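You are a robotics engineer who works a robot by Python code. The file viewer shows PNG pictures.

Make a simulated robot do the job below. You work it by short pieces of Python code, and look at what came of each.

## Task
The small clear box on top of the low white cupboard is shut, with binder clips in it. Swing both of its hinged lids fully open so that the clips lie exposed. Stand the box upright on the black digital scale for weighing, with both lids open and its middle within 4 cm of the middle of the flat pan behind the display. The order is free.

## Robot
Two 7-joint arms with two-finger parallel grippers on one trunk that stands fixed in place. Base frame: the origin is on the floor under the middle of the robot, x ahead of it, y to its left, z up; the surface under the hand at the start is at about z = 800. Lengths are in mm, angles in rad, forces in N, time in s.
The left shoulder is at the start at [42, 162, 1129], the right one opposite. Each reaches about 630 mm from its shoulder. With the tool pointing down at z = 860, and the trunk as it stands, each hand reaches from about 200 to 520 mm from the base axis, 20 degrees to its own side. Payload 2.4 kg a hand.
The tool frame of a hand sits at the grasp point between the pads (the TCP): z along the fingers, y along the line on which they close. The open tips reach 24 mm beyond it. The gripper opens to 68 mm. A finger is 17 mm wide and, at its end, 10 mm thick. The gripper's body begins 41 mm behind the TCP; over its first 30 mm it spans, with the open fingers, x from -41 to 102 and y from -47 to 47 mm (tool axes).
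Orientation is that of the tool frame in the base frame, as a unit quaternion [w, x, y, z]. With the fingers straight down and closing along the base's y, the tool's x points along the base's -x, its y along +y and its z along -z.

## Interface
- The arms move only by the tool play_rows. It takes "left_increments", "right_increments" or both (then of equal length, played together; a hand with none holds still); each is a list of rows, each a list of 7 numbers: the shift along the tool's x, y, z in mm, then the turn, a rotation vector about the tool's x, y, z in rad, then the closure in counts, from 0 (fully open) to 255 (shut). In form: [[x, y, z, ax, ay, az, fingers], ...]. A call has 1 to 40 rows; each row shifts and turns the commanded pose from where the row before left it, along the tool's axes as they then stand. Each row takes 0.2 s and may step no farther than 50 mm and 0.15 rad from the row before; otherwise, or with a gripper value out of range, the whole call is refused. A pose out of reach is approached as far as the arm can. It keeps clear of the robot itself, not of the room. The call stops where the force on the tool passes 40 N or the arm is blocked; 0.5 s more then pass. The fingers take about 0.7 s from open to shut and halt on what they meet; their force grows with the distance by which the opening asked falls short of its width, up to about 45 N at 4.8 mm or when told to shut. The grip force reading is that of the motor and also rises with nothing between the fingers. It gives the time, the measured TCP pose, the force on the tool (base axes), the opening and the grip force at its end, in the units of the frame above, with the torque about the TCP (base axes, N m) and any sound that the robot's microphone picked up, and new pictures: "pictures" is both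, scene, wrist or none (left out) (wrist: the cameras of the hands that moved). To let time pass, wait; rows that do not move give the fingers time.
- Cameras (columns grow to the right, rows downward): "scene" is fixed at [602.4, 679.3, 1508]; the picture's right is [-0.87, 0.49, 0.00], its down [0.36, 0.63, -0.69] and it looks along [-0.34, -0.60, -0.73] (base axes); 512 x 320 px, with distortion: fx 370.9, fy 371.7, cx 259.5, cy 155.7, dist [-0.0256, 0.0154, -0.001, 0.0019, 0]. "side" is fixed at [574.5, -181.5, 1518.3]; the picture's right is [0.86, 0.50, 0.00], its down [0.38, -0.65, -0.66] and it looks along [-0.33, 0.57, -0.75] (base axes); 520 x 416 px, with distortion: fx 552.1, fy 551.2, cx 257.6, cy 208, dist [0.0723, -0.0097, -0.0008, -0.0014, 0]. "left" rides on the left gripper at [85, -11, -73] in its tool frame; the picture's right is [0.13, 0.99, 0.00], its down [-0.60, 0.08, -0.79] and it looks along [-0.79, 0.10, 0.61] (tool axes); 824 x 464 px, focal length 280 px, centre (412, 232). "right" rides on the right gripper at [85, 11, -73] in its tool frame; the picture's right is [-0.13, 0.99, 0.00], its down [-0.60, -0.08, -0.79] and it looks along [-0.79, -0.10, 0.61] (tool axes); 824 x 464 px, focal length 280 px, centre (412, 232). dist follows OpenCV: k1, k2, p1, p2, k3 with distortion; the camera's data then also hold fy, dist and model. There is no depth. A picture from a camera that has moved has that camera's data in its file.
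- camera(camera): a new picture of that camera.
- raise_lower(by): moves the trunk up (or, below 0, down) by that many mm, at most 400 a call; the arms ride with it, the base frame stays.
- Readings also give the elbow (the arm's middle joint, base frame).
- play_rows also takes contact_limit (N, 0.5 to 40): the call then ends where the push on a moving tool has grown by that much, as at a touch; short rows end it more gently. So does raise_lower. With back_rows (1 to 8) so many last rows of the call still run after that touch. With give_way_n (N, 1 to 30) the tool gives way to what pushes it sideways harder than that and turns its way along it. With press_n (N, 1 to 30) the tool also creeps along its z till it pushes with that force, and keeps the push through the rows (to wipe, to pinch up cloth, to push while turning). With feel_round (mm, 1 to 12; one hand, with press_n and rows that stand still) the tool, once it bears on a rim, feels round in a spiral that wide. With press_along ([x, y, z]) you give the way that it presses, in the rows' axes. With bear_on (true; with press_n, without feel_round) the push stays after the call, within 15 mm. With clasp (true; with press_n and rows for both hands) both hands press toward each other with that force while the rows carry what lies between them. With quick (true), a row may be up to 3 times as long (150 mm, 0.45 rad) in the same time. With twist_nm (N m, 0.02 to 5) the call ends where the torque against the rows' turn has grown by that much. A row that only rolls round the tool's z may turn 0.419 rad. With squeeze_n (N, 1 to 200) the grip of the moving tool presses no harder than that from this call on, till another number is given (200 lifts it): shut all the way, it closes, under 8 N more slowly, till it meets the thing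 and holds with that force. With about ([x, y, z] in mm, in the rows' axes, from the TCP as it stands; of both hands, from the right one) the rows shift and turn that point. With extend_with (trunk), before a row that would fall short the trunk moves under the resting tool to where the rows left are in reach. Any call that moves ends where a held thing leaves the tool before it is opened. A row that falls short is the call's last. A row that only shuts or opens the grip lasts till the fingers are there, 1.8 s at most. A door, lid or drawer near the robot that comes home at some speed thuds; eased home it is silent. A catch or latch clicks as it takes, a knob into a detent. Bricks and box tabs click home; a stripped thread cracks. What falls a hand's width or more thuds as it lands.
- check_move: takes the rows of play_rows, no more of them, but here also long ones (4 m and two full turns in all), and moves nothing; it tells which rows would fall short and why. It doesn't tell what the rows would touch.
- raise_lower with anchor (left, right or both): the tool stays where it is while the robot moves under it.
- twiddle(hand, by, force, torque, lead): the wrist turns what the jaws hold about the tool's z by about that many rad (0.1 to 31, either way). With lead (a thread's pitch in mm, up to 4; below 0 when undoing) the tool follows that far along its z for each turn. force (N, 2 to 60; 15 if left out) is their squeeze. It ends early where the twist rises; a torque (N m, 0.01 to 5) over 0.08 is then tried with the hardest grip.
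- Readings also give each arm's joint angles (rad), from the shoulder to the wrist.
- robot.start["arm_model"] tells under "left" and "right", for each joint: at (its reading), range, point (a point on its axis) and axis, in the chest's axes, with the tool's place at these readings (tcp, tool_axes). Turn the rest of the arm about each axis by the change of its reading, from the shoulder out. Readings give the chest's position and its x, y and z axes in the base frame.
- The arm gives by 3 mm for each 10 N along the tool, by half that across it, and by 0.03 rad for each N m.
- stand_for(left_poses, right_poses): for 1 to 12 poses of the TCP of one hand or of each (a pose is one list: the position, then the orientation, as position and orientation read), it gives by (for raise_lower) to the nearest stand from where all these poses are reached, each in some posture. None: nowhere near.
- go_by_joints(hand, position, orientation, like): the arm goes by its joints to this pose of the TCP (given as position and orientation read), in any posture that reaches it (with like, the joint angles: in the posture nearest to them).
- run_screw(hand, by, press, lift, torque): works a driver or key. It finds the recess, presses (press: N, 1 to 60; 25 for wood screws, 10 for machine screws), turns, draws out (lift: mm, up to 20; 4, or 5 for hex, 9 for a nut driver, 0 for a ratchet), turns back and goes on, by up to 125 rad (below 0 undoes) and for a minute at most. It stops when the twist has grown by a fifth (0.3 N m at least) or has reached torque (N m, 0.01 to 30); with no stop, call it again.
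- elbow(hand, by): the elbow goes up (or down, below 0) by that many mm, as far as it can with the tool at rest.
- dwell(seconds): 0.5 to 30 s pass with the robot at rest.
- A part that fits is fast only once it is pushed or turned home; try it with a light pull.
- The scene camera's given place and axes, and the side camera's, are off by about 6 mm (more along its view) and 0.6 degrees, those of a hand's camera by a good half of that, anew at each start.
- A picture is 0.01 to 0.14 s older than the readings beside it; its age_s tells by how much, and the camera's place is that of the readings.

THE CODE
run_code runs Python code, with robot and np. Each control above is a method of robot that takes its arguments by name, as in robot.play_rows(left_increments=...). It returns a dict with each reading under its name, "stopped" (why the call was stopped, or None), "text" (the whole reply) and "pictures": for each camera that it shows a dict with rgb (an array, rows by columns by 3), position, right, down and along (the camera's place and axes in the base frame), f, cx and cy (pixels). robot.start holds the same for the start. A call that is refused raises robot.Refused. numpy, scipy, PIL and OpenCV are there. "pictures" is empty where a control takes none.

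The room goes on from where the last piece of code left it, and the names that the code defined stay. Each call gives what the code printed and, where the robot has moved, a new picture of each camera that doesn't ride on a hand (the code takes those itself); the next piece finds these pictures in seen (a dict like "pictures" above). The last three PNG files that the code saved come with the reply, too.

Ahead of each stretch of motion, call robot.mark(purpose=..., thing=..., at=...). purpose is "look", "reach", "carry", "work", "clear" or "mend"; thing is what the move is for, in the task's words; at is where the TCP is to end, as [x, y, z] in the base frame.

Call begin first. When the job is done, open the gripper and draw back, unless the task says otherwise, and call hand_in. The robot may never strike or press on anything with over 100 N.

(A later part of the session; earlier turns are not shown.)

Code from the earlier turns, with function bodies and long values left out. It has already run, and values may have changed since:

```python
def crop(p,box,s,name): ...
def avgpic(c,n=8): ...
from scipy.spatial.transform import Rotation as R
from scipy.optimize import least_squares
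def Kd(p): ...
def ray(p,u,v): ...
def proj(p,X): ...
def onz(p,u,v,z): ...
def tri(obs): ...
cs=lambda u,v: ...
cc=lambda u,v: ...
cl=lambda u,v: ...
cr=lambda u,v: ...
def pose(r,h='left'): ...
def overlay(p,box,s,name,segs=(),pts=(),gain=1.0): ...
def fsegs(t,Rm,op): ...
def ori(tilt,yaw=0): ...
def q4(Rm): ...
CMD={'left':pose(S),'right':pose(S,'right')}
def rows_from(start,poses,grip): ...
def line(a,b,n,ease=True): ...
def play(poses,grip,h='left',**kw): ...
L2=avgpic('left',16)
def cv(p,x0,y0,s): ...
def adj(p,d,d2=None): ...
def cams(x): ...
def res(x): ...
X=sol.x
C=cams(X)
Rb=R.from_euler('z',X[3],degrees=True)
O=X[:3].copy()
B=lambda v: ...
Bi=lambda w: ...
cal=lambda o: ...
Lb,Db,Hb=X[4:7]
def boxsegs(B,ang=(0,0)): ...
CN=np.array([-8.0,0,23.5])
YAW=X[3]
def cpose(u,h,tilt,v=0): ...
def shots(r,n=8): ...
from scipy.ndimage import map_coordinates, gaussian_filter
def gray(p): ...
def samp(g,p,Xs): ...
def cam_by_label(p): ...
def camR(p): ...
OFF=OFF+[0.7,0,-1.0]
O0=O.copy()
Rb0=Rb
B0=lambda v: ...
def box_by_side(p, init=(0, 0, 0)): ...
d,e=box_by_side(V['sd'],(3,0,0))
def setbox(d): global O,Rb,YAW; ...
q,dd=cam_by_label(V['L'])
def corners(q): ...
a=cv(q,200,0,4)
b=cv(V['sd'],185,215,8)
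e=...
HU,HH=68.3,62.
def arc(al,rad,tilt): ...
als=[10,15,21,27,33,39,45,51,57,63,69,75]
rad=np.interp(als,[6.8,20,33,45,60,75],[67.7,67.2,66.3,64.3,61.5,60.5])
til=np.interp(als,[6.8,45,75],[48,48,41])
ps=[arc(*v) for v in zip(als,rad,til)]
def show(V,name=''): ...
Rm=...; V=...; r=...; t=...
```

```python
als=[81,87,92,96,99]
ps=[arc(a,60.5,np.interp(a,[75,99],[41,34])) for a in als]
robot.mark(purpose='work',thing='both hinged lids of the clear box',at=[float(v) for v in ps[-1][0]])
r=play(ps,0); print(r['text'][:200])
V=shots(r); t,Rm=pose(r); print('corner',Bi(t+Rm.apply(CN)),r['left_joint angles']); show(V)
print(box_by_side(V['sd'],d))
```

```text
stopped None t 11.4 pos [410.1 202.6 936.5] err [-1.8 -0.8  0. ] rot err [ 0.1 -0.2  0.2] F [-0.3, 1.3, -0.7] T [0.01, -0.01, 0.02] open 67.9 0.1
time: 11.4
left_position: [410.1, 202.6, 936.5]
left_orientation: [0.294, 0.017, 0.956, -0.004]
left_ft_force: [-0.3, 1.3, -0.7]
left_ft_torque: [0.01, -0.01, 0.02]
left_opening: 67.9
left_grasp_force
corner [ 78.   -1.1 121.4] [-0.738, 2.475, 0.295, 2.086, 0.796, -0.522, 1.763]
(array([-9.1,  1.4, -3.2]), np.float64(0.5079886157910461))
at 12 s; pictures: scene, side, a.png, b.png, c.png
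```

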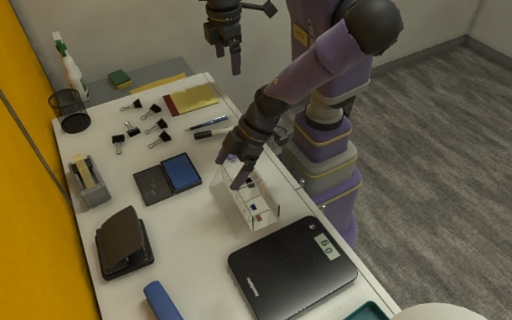

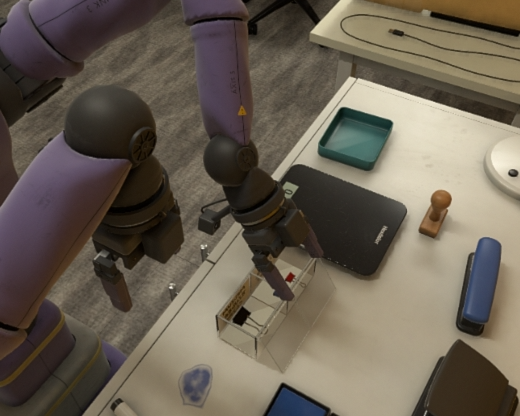

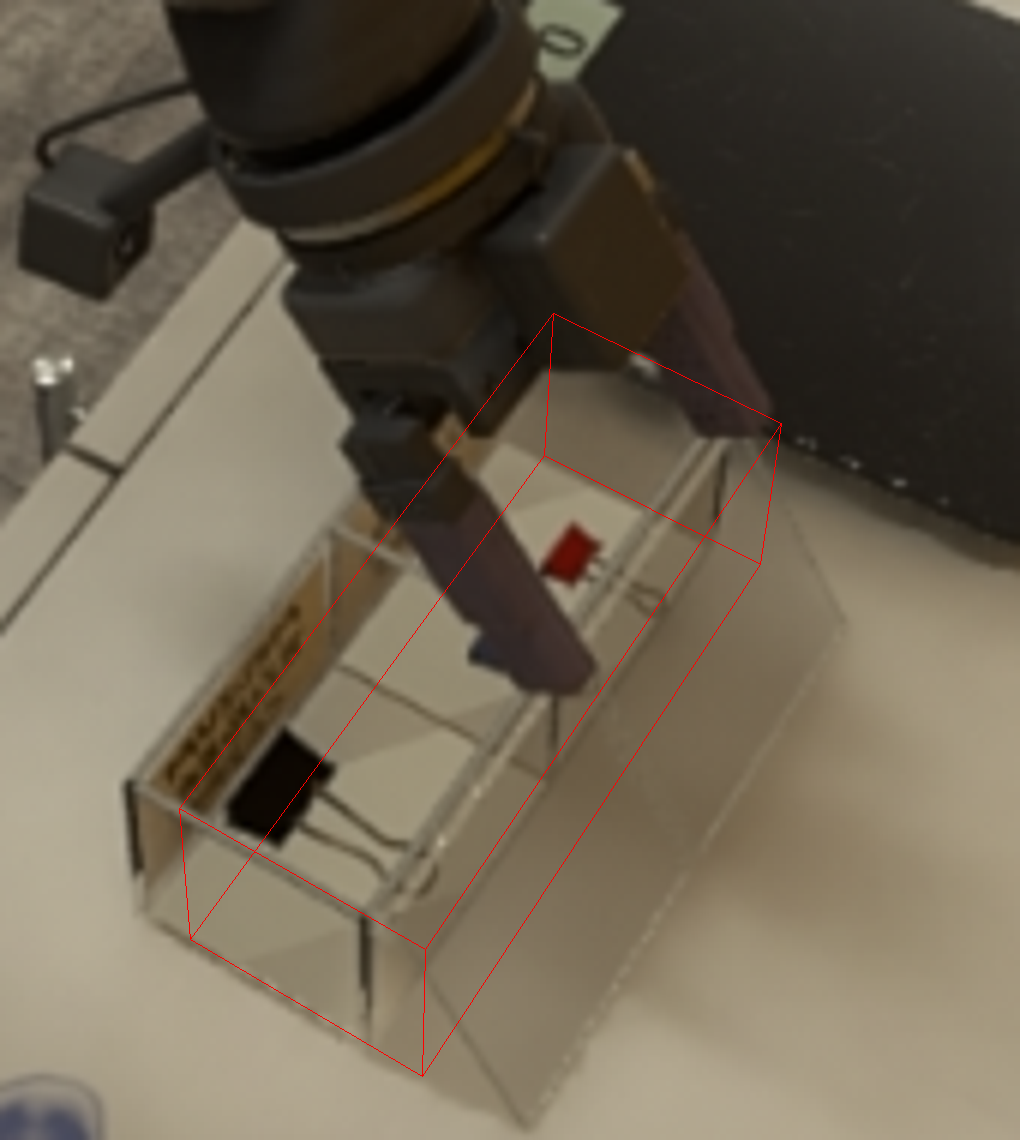

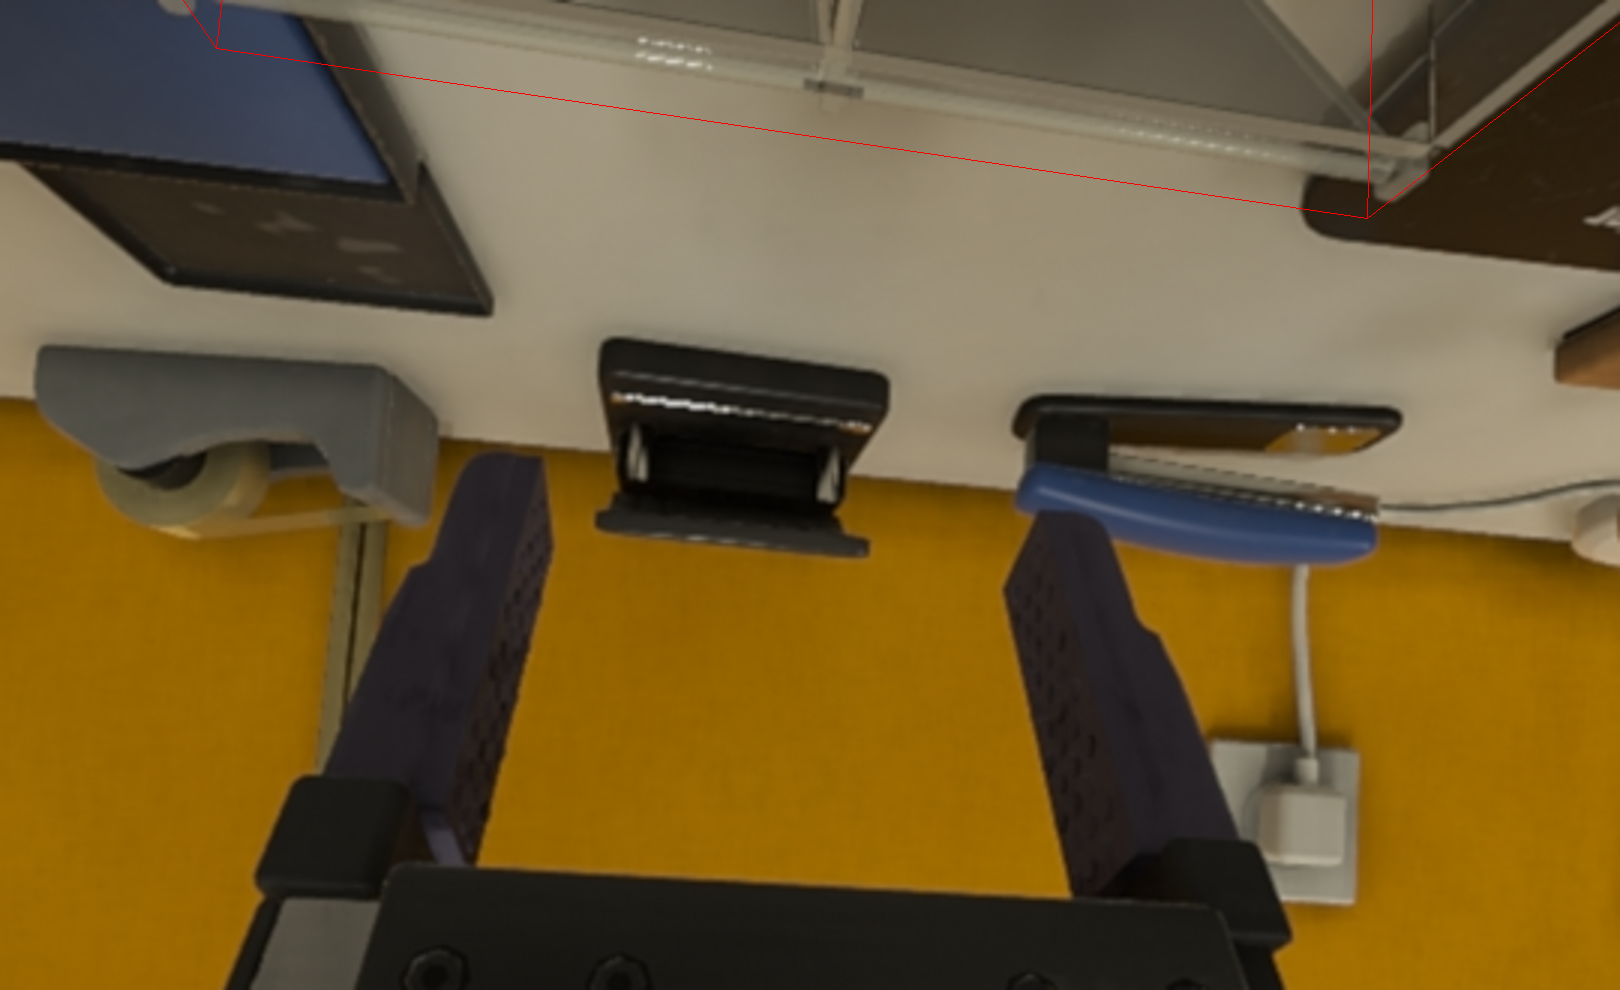

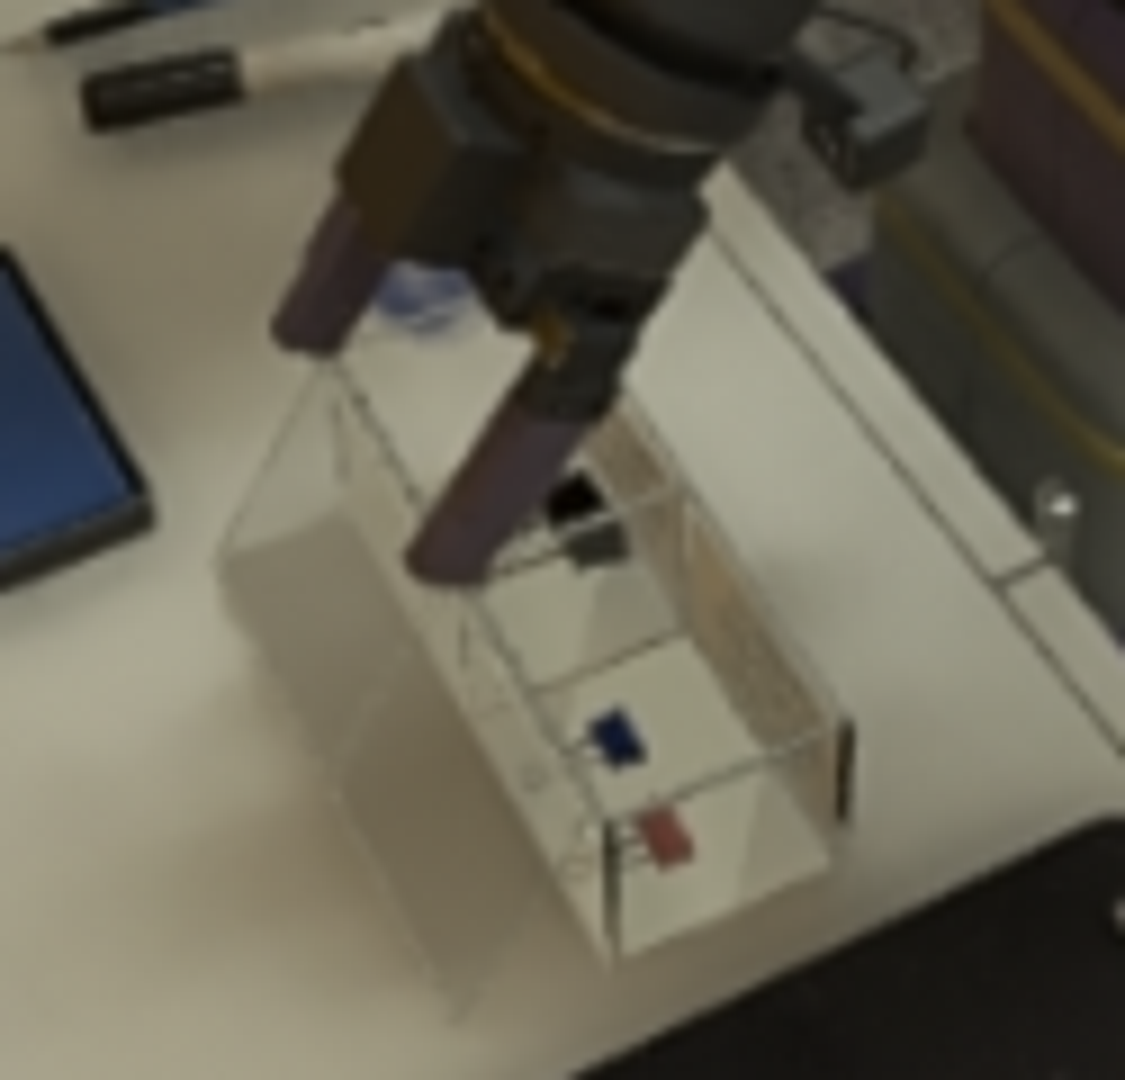

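```python
a=cv(V['sd'],195,185,6); c=cv(V['sc'],185,125,9); b=cv(V['L'],150,0,3)
obs=[([0,-Lb/2,Hb],a(124,781)),([Db,-Lb/2,Hb],a(371,914)),([0,-Lb/2,0],a(138,912)),([Db,-Lb/2,0],a(372,1045)),
     ([0,Lb/2,Hb],c(854,720)),([Db,Lb/2,Hb],c(603,820)),([Db,Lb/2,0],c(610,968)),([0,Lb/2,0],c(838,865)),([HU,0,HH],b(833,95))]
def fitbox(obs,z=None,init=(-12,0,0)):
    def f(d):
        Rq=R.from_euler('z',X[3]+d[2],degrees=True); Oq=O0+[d[0],d[1],0 if z is None else z-O0[2]]
        return np.concatenate([proj(p,Oq+Rq.apply(v))[0]-[u,w] for v,(p,u,w) in obs])
    s=least_squares(f,init,loss='soft_l1'); print(s.x,s.fun); return s.x
d=fitbox(obs); setbox(d); print(O,YAW)
for o in [[a(527,1130),c(220,560)],[a(847,622),c(455,1020)]]: Xh,e=tri(o); print('lid corner',Bi(Xh),e)
TG=26
Gp=(B([35,0,50]),ori(TG,YAW))
ps=line(CMD['left'],Gp,6); U=(Gp[0]+[0,0,50],Gp[1]); ps+=line(Gp,U,3); W=(np.array([452,398,890.]),ori(TG,0)); ps+=line(U,W,8); ps+=line(W,(np.array([395,398,868.]),ori(TG,0)),4)
print(robot.check_move(left_increments=rows_from(CMD['left'],ps,0))['text'])
show(V); overlay(V['R'],(440,0,740,170),5,'b.png',boxsegs(B))
```

```text
[-10.4   0.1  -0.6] [ 0.3  0.1 -0.7  1.5  0.3  0.4 -0.8  1.  -0.6  0.3 -0.   0.4 -0.3 -0.3
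  0.1  0.1  0.7 -0.2]
[338.7 205.7 800.2] -2.7097187003829637
lid corner [104.1 -78.6  -2.1] [array([-0.4, -0.3]), array([-0.3,  0.2])]
lid corner [104.1  80.7   0.4] [array([0., 0.]), array([-0.,  0.])]
every row is in reach
at 12 s; pictures: scene, side, a.png, c.png, b.png
```

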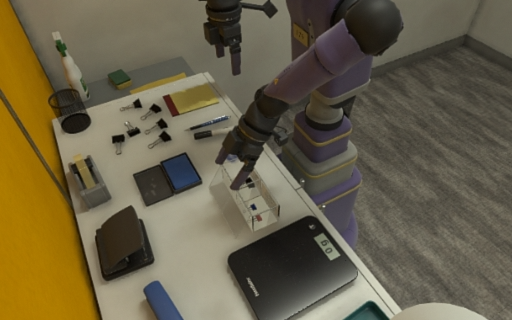

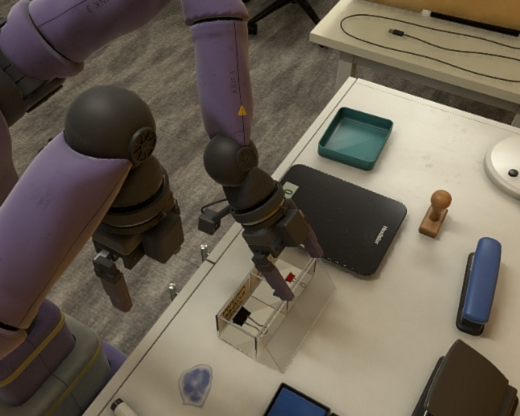

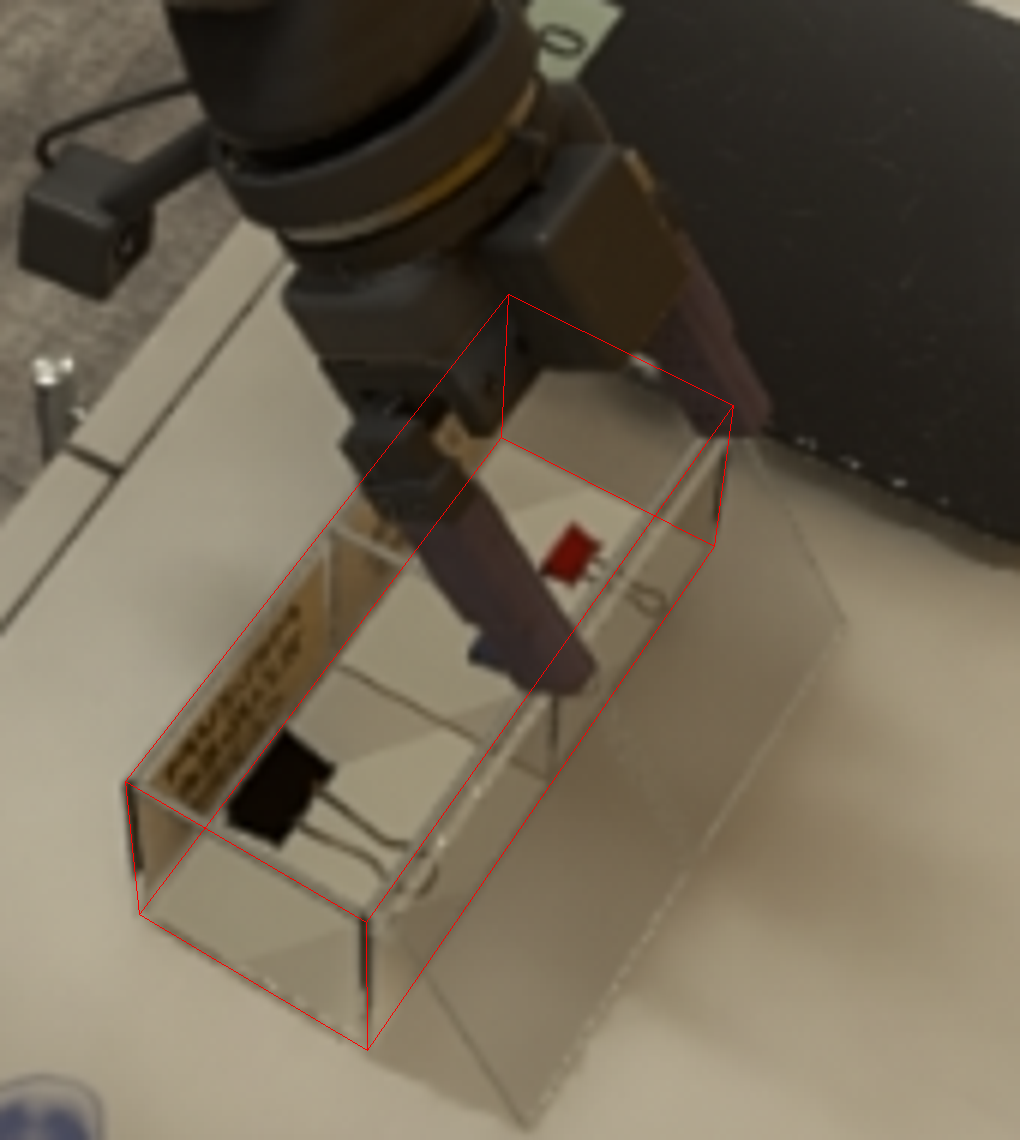

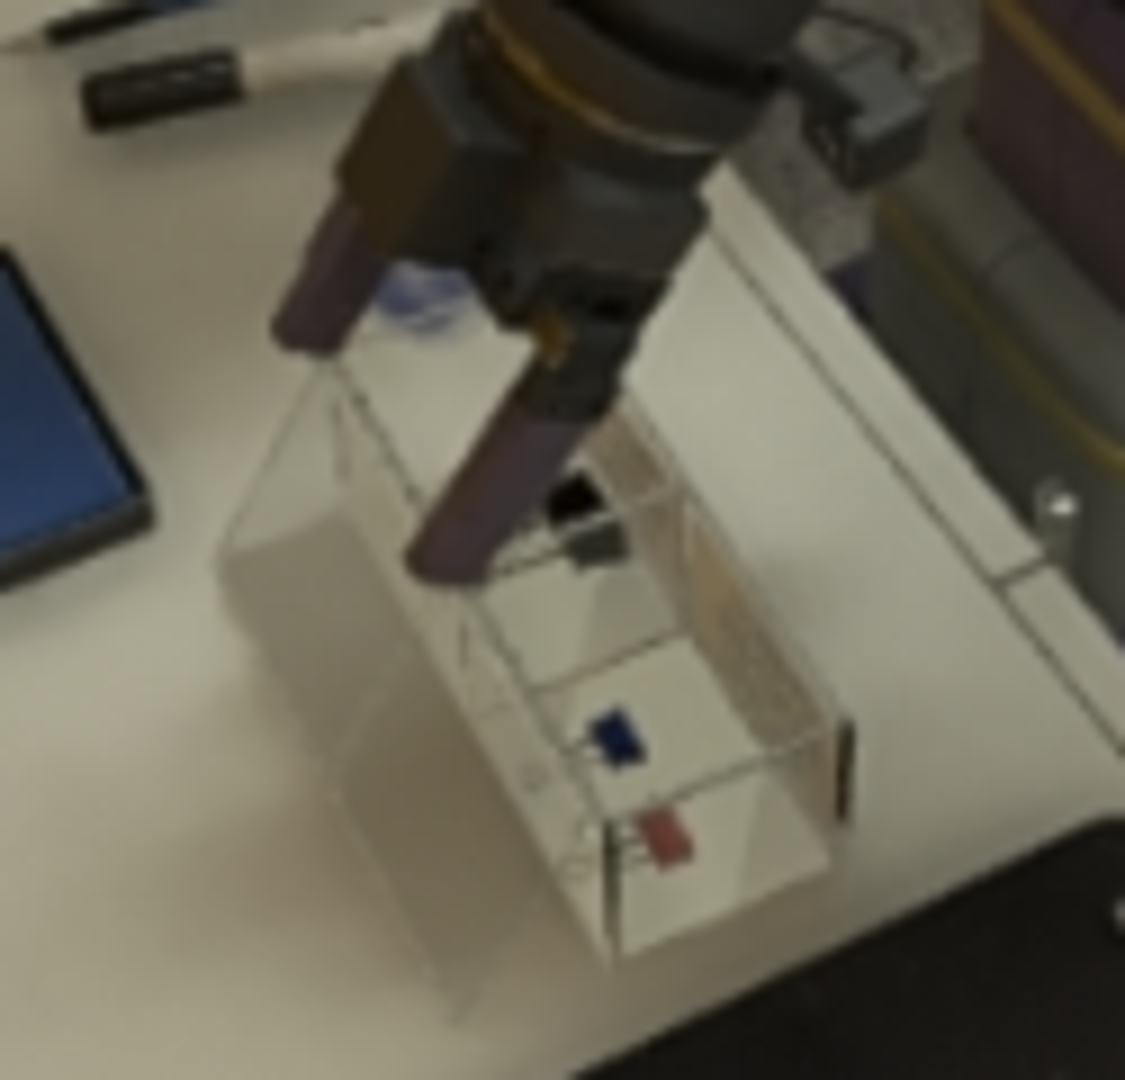

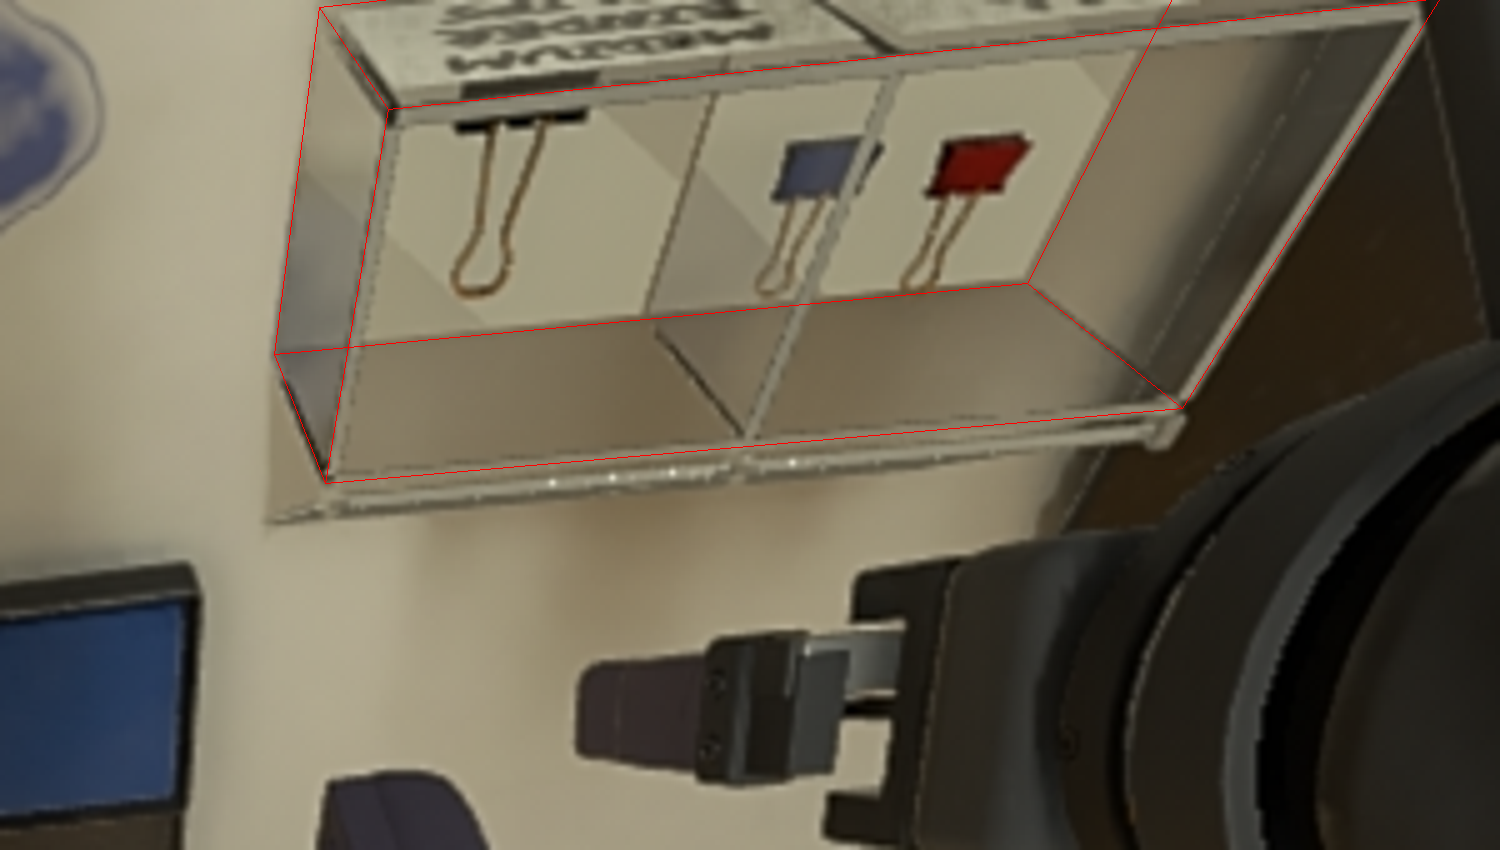

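```python
OFF=np.array([1.6,0.6,-0.4])
way=[(64,133,33),(50,124,31),(38,108,28.5),(32,90,26.5),(32,71,26),(34,57,26),(35,50,26)]
ps=[(B([u,0,h])+OFF,ori(tl_,YAW)) for u,h,tl_ in way]
robot.mark(purpose='reach',thing='middle divider of the clear box',at=[float(v) for v in B([35,0,50])])
r=play(ps,[40,90,130,160,160,160,160])
V=shots(r); t,Rm=pose(r); print('tcp in box',Bi(t),r['left_joint angles']); show(V)
```

```text
stopped None t 13.3 pos [372.8 204.9 849.9] err [-2.5  0.3  0.1] rot err [ 0.  -0.   0.1] F [-0.4, 0.3, 0.2] T [-0.01, -0.03, -0.03] open 25.4 0.0
tcp in box [34.1  0.8 49.7] [-1.107, 2.353, 0.452, 2.03, 0.686, -0.625, 1.705]
at 13 s; pictures: scene, side, a.png, b.png, c.png
```

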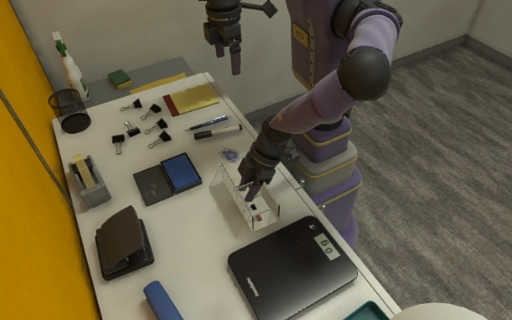

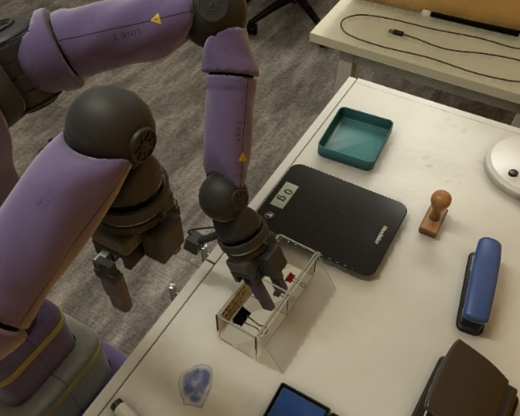

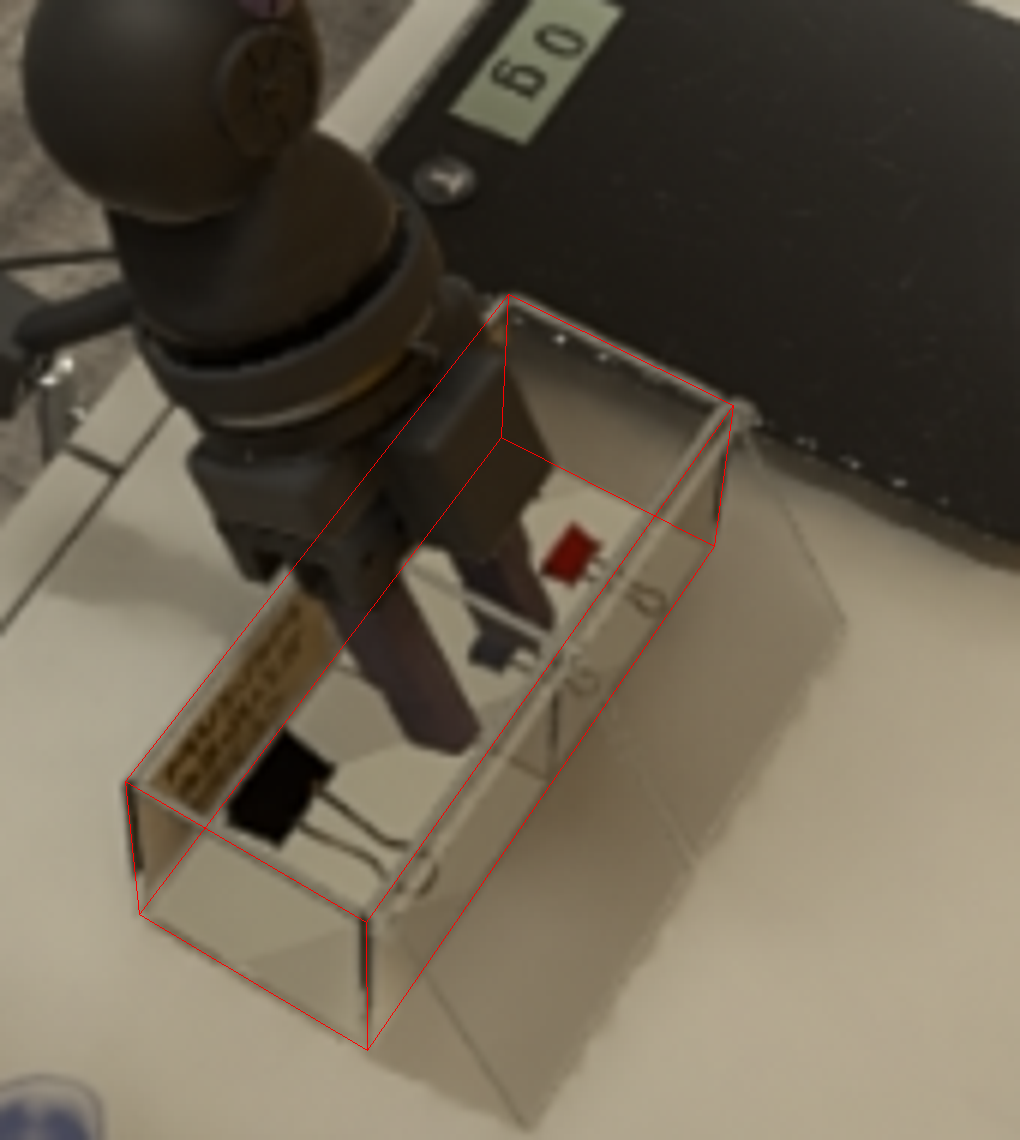

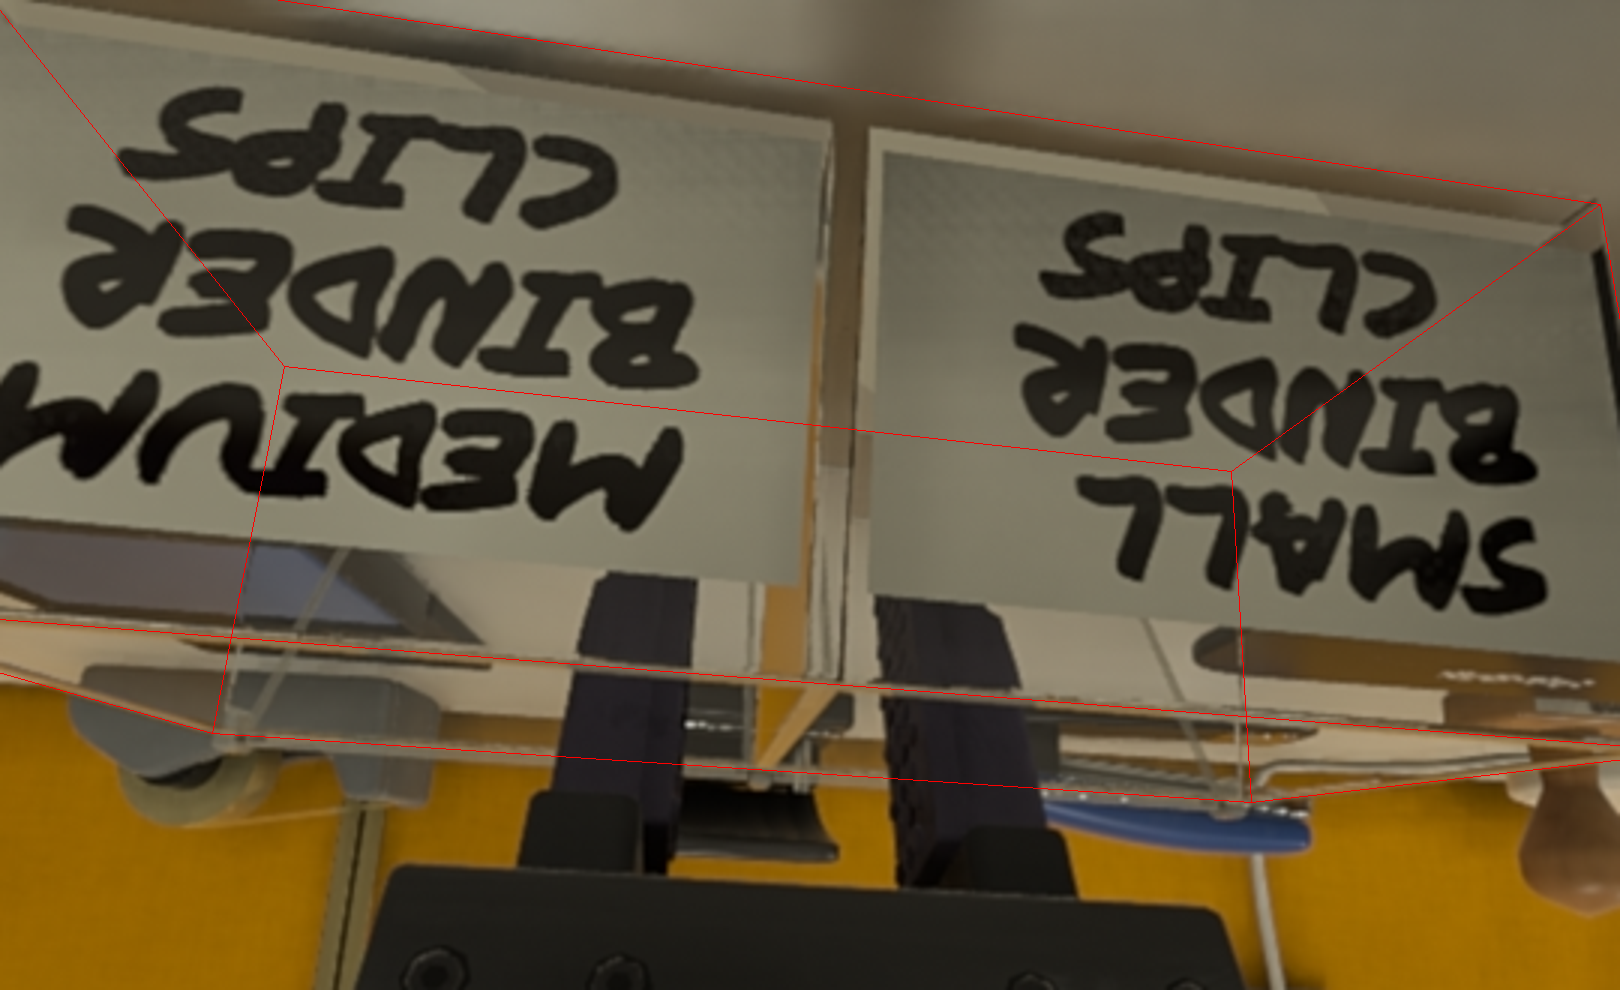

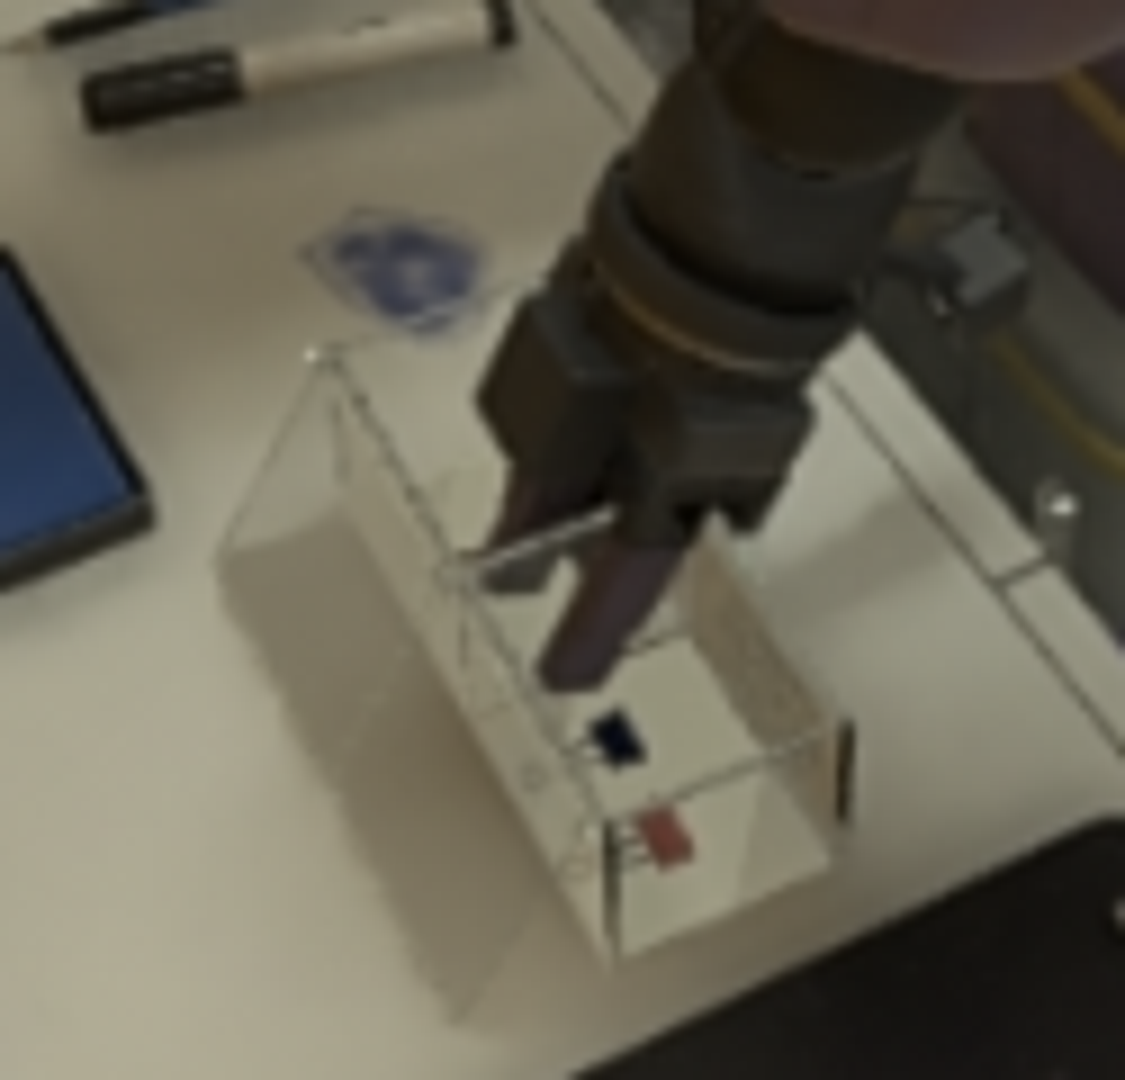

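```python
Vg=V; Gp=CMD['left']; tg=pose(r)
r=play([Gp],255,squeeze_n=30)
if r['left_grasp_force']>10 and r['left_opening']<6:
    ps=[(Gp[0]+v,Gp[1]) for v in np.array([[2,0,2.5],[9,0,7],[19,0,12],[29,1,20],[37,4,32],[43,10,45]])]
    robot.mark(purpose='carry',thing='open clear box to the scale',at=[397,398,868])
    r=play(ps,255)
V=shots(r); show(V)
```

```text
stopped None t 14.7 pos [373.7 204.2 851.6] err [-1.6 -0.4  1.8] rot err [0.  0.1 0.1] F [0.6, -0.4, -0.3] T [0.1, -0.02, 0.01] open 2.6 45.0
stopped None t 17.1 pos [416.9 213.9 894.6] err [-1.4 -0.7 -0.2] rot err [0.  0.1 0.1] F [0.4, -0.1, -1.1] T [0.0, 0.02, 0.0] open 2.7 26.6
at 17 s; pictures: scene, side, a.png, b.png, c.png
```

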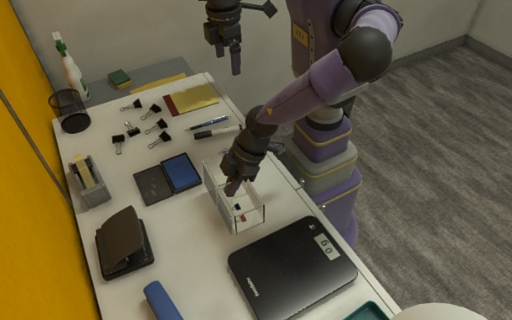

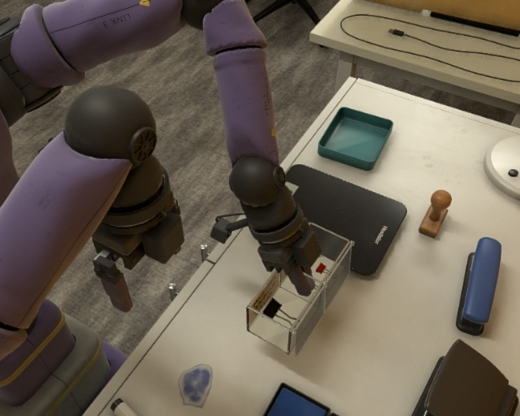

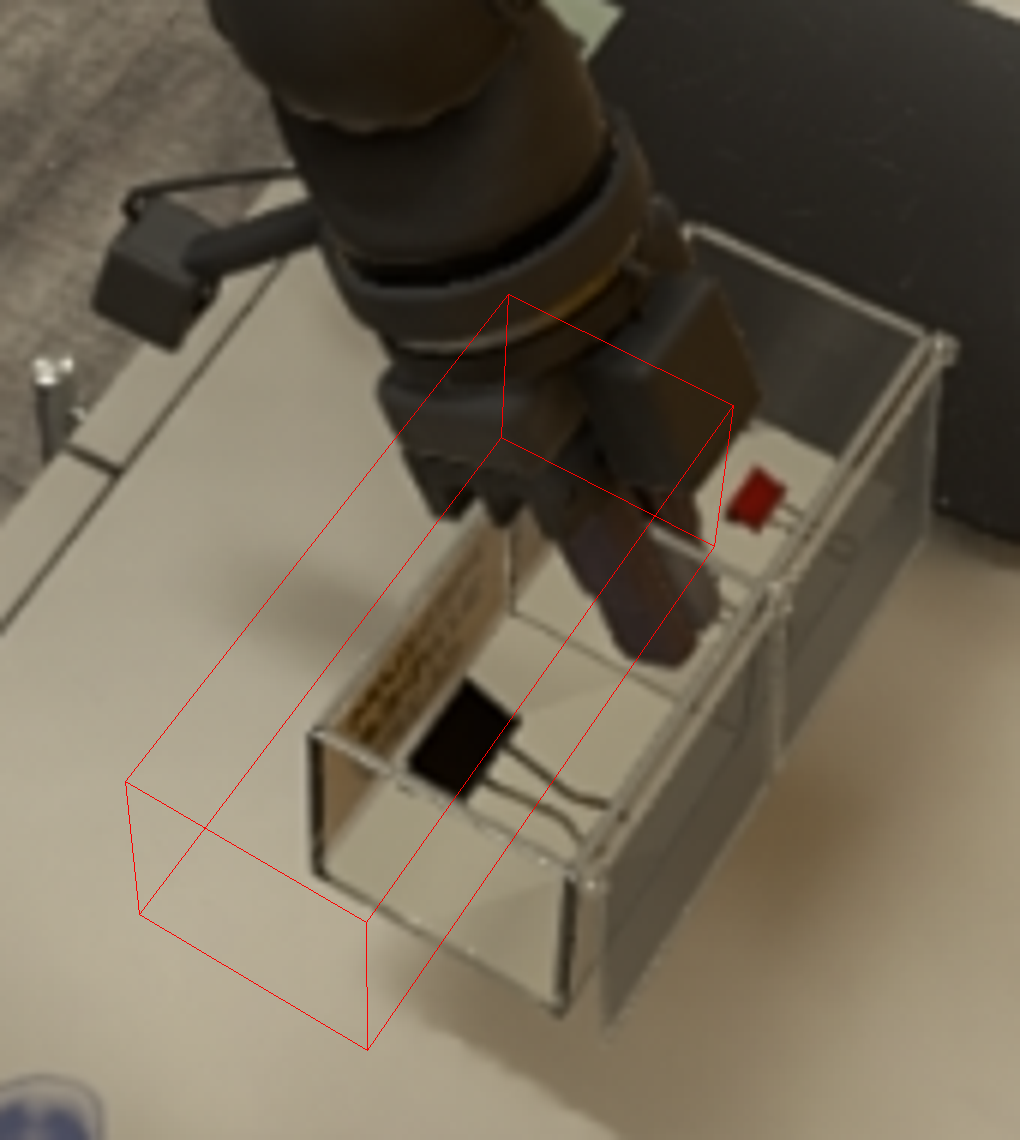

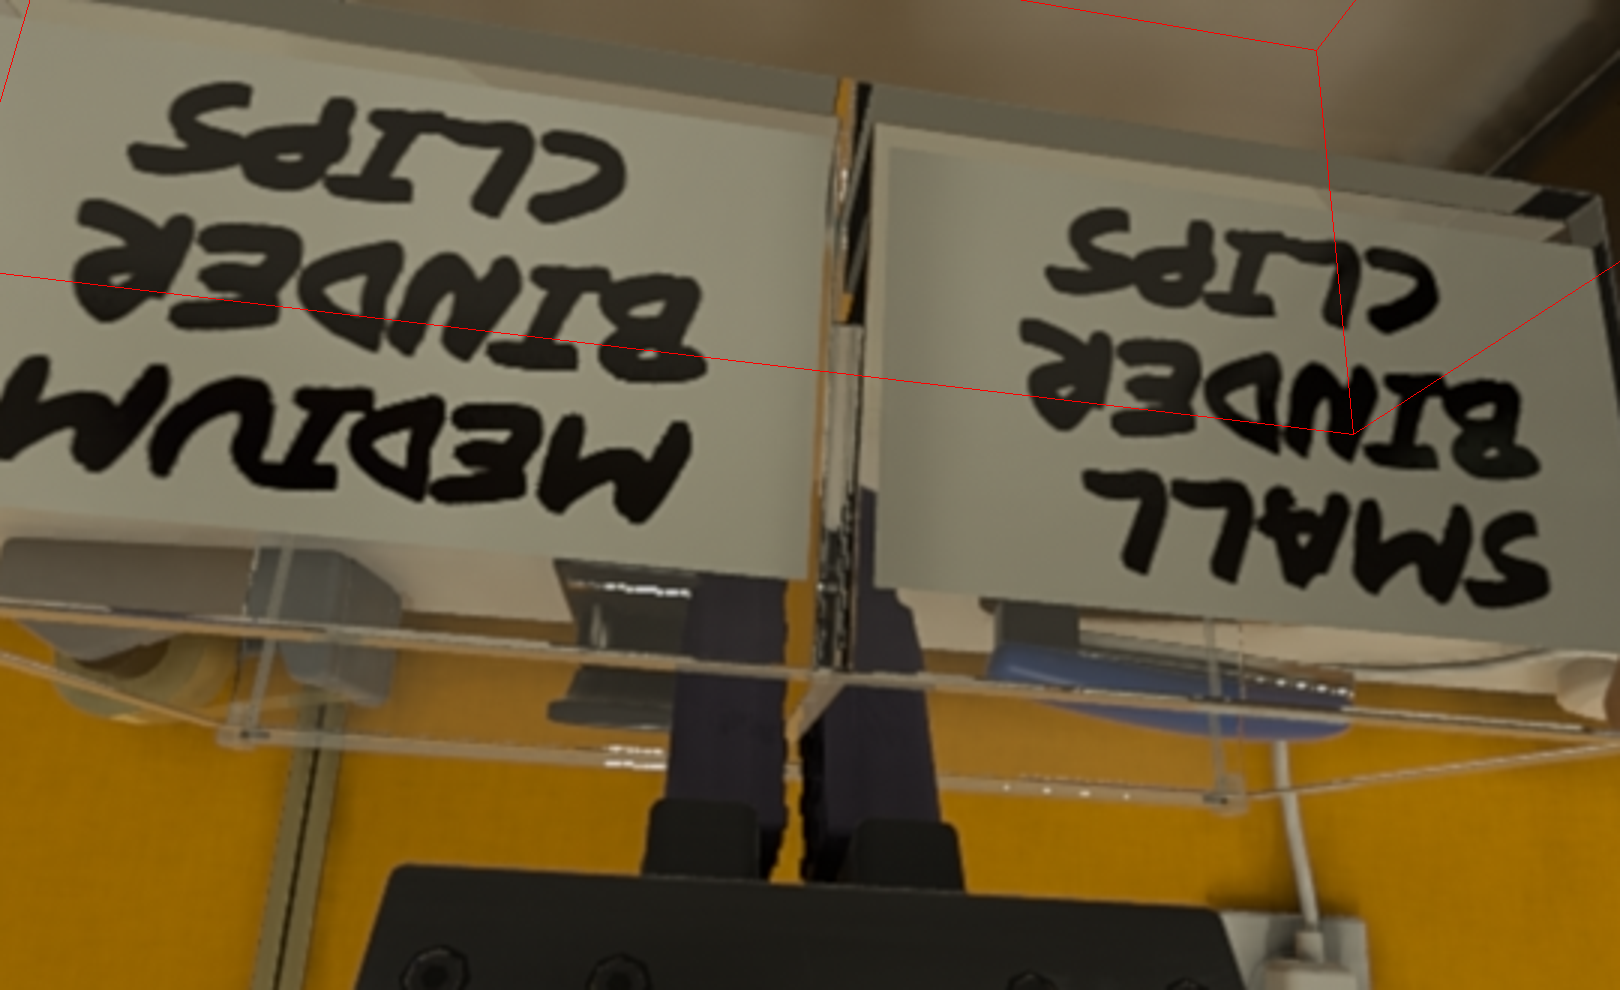

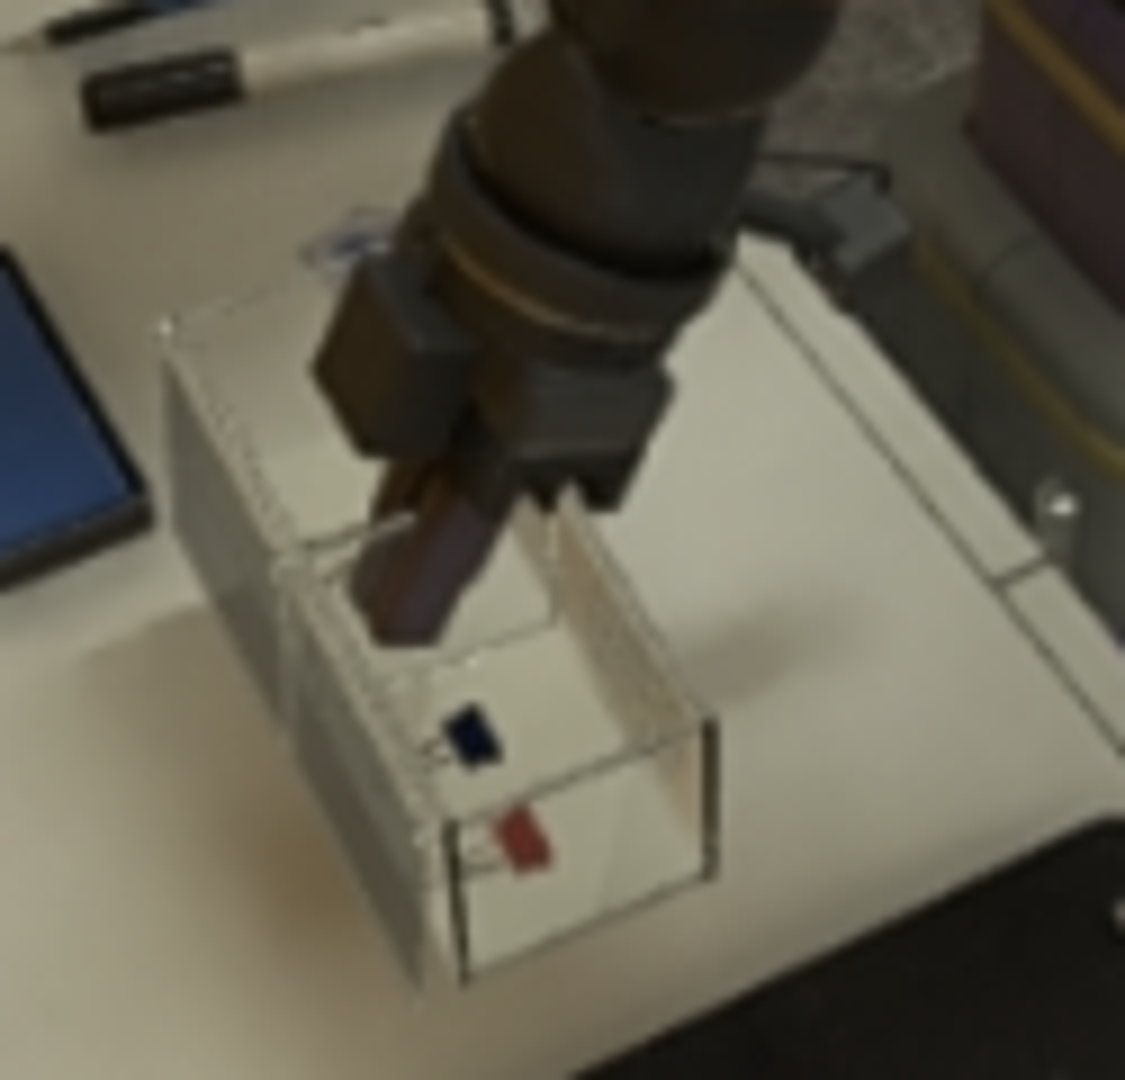

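```python
Og=O.copy(); O=Og+[43,10.3,44.6]
a=cv(V['sd'],195,185,6); c=cv(V['sc'],185,125,9)
for n,o in {'lid-y':[a(606,1030),c(175,530)],'lid+y':[a(931,540),c(422,992)],'hinge-y':[a(592,884),c(166,328)],'hinge+y':[a(945,350),c(430,825)],'topfront+y':[a(692,225),c(719,720)]}.items():
    Xh,e=tri(o); print(n,Bi(Xh),e)
def lidsegs(ang):
    s=[]
    for v0,v1 in [(-80,-1.5),(1.5,80)]:
        e=np.array([HU-71*np.cos(np.radians(ang)),0,HH+71*np.sin(np.radians(ang))]); h=np.array([HU,0,HH])
        cs_=[h+[0,v0,0],e+[0,v0,0],e+[0,v1,0],h+[0,v1,0]]
        s+=[(B(cs_[i]),B(cs_[i+1]),(0,255,0)) for i in range(3)]
    return s
overlay(V['sd'],(195,185,365,375),6,'a.png',boxsegs(B)+lidsegs(263))
def pansegs(z):
    c=[[270,312,z],[489,311,z],[489,484,z],[270,485,z]]; return [(c[i],c[(i+1)%4]) for i in range(4)]
overlay(C['L2'],(540,30,824,200),5,'b.png',[([330,312,z],[480,311,z]) for z in (800,817,819)],gain=1.6)
overlay(C['L1'],(450,0,824,200),4,'c.png',pansegs(818),gain=1.4)
```

```text
lid-y [ 73.9 -76.9 -10.2] [array([0.7, 0.5]), array([ 0.4, -0.2])]
lid+y [73.9 78.5 -8.8] [array([-0.9, -0.5]), array([-0.6,  0.4])]
hinge-y [ 67.8 -81.8  58.4] [array([-0.3, -0.2]), array([-0.2,  0.1])]
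hinge+y [67.8 81.2 59.7] [array([-0.2, -0.1]), array([-0.2,  0.1])]
topfront+y [-0.7 83.6 58.6] [array([-0.3, -0.2]), array([-0.2,  0.2])]
at 17 s; pictures: a.png, b.png, c.png
```

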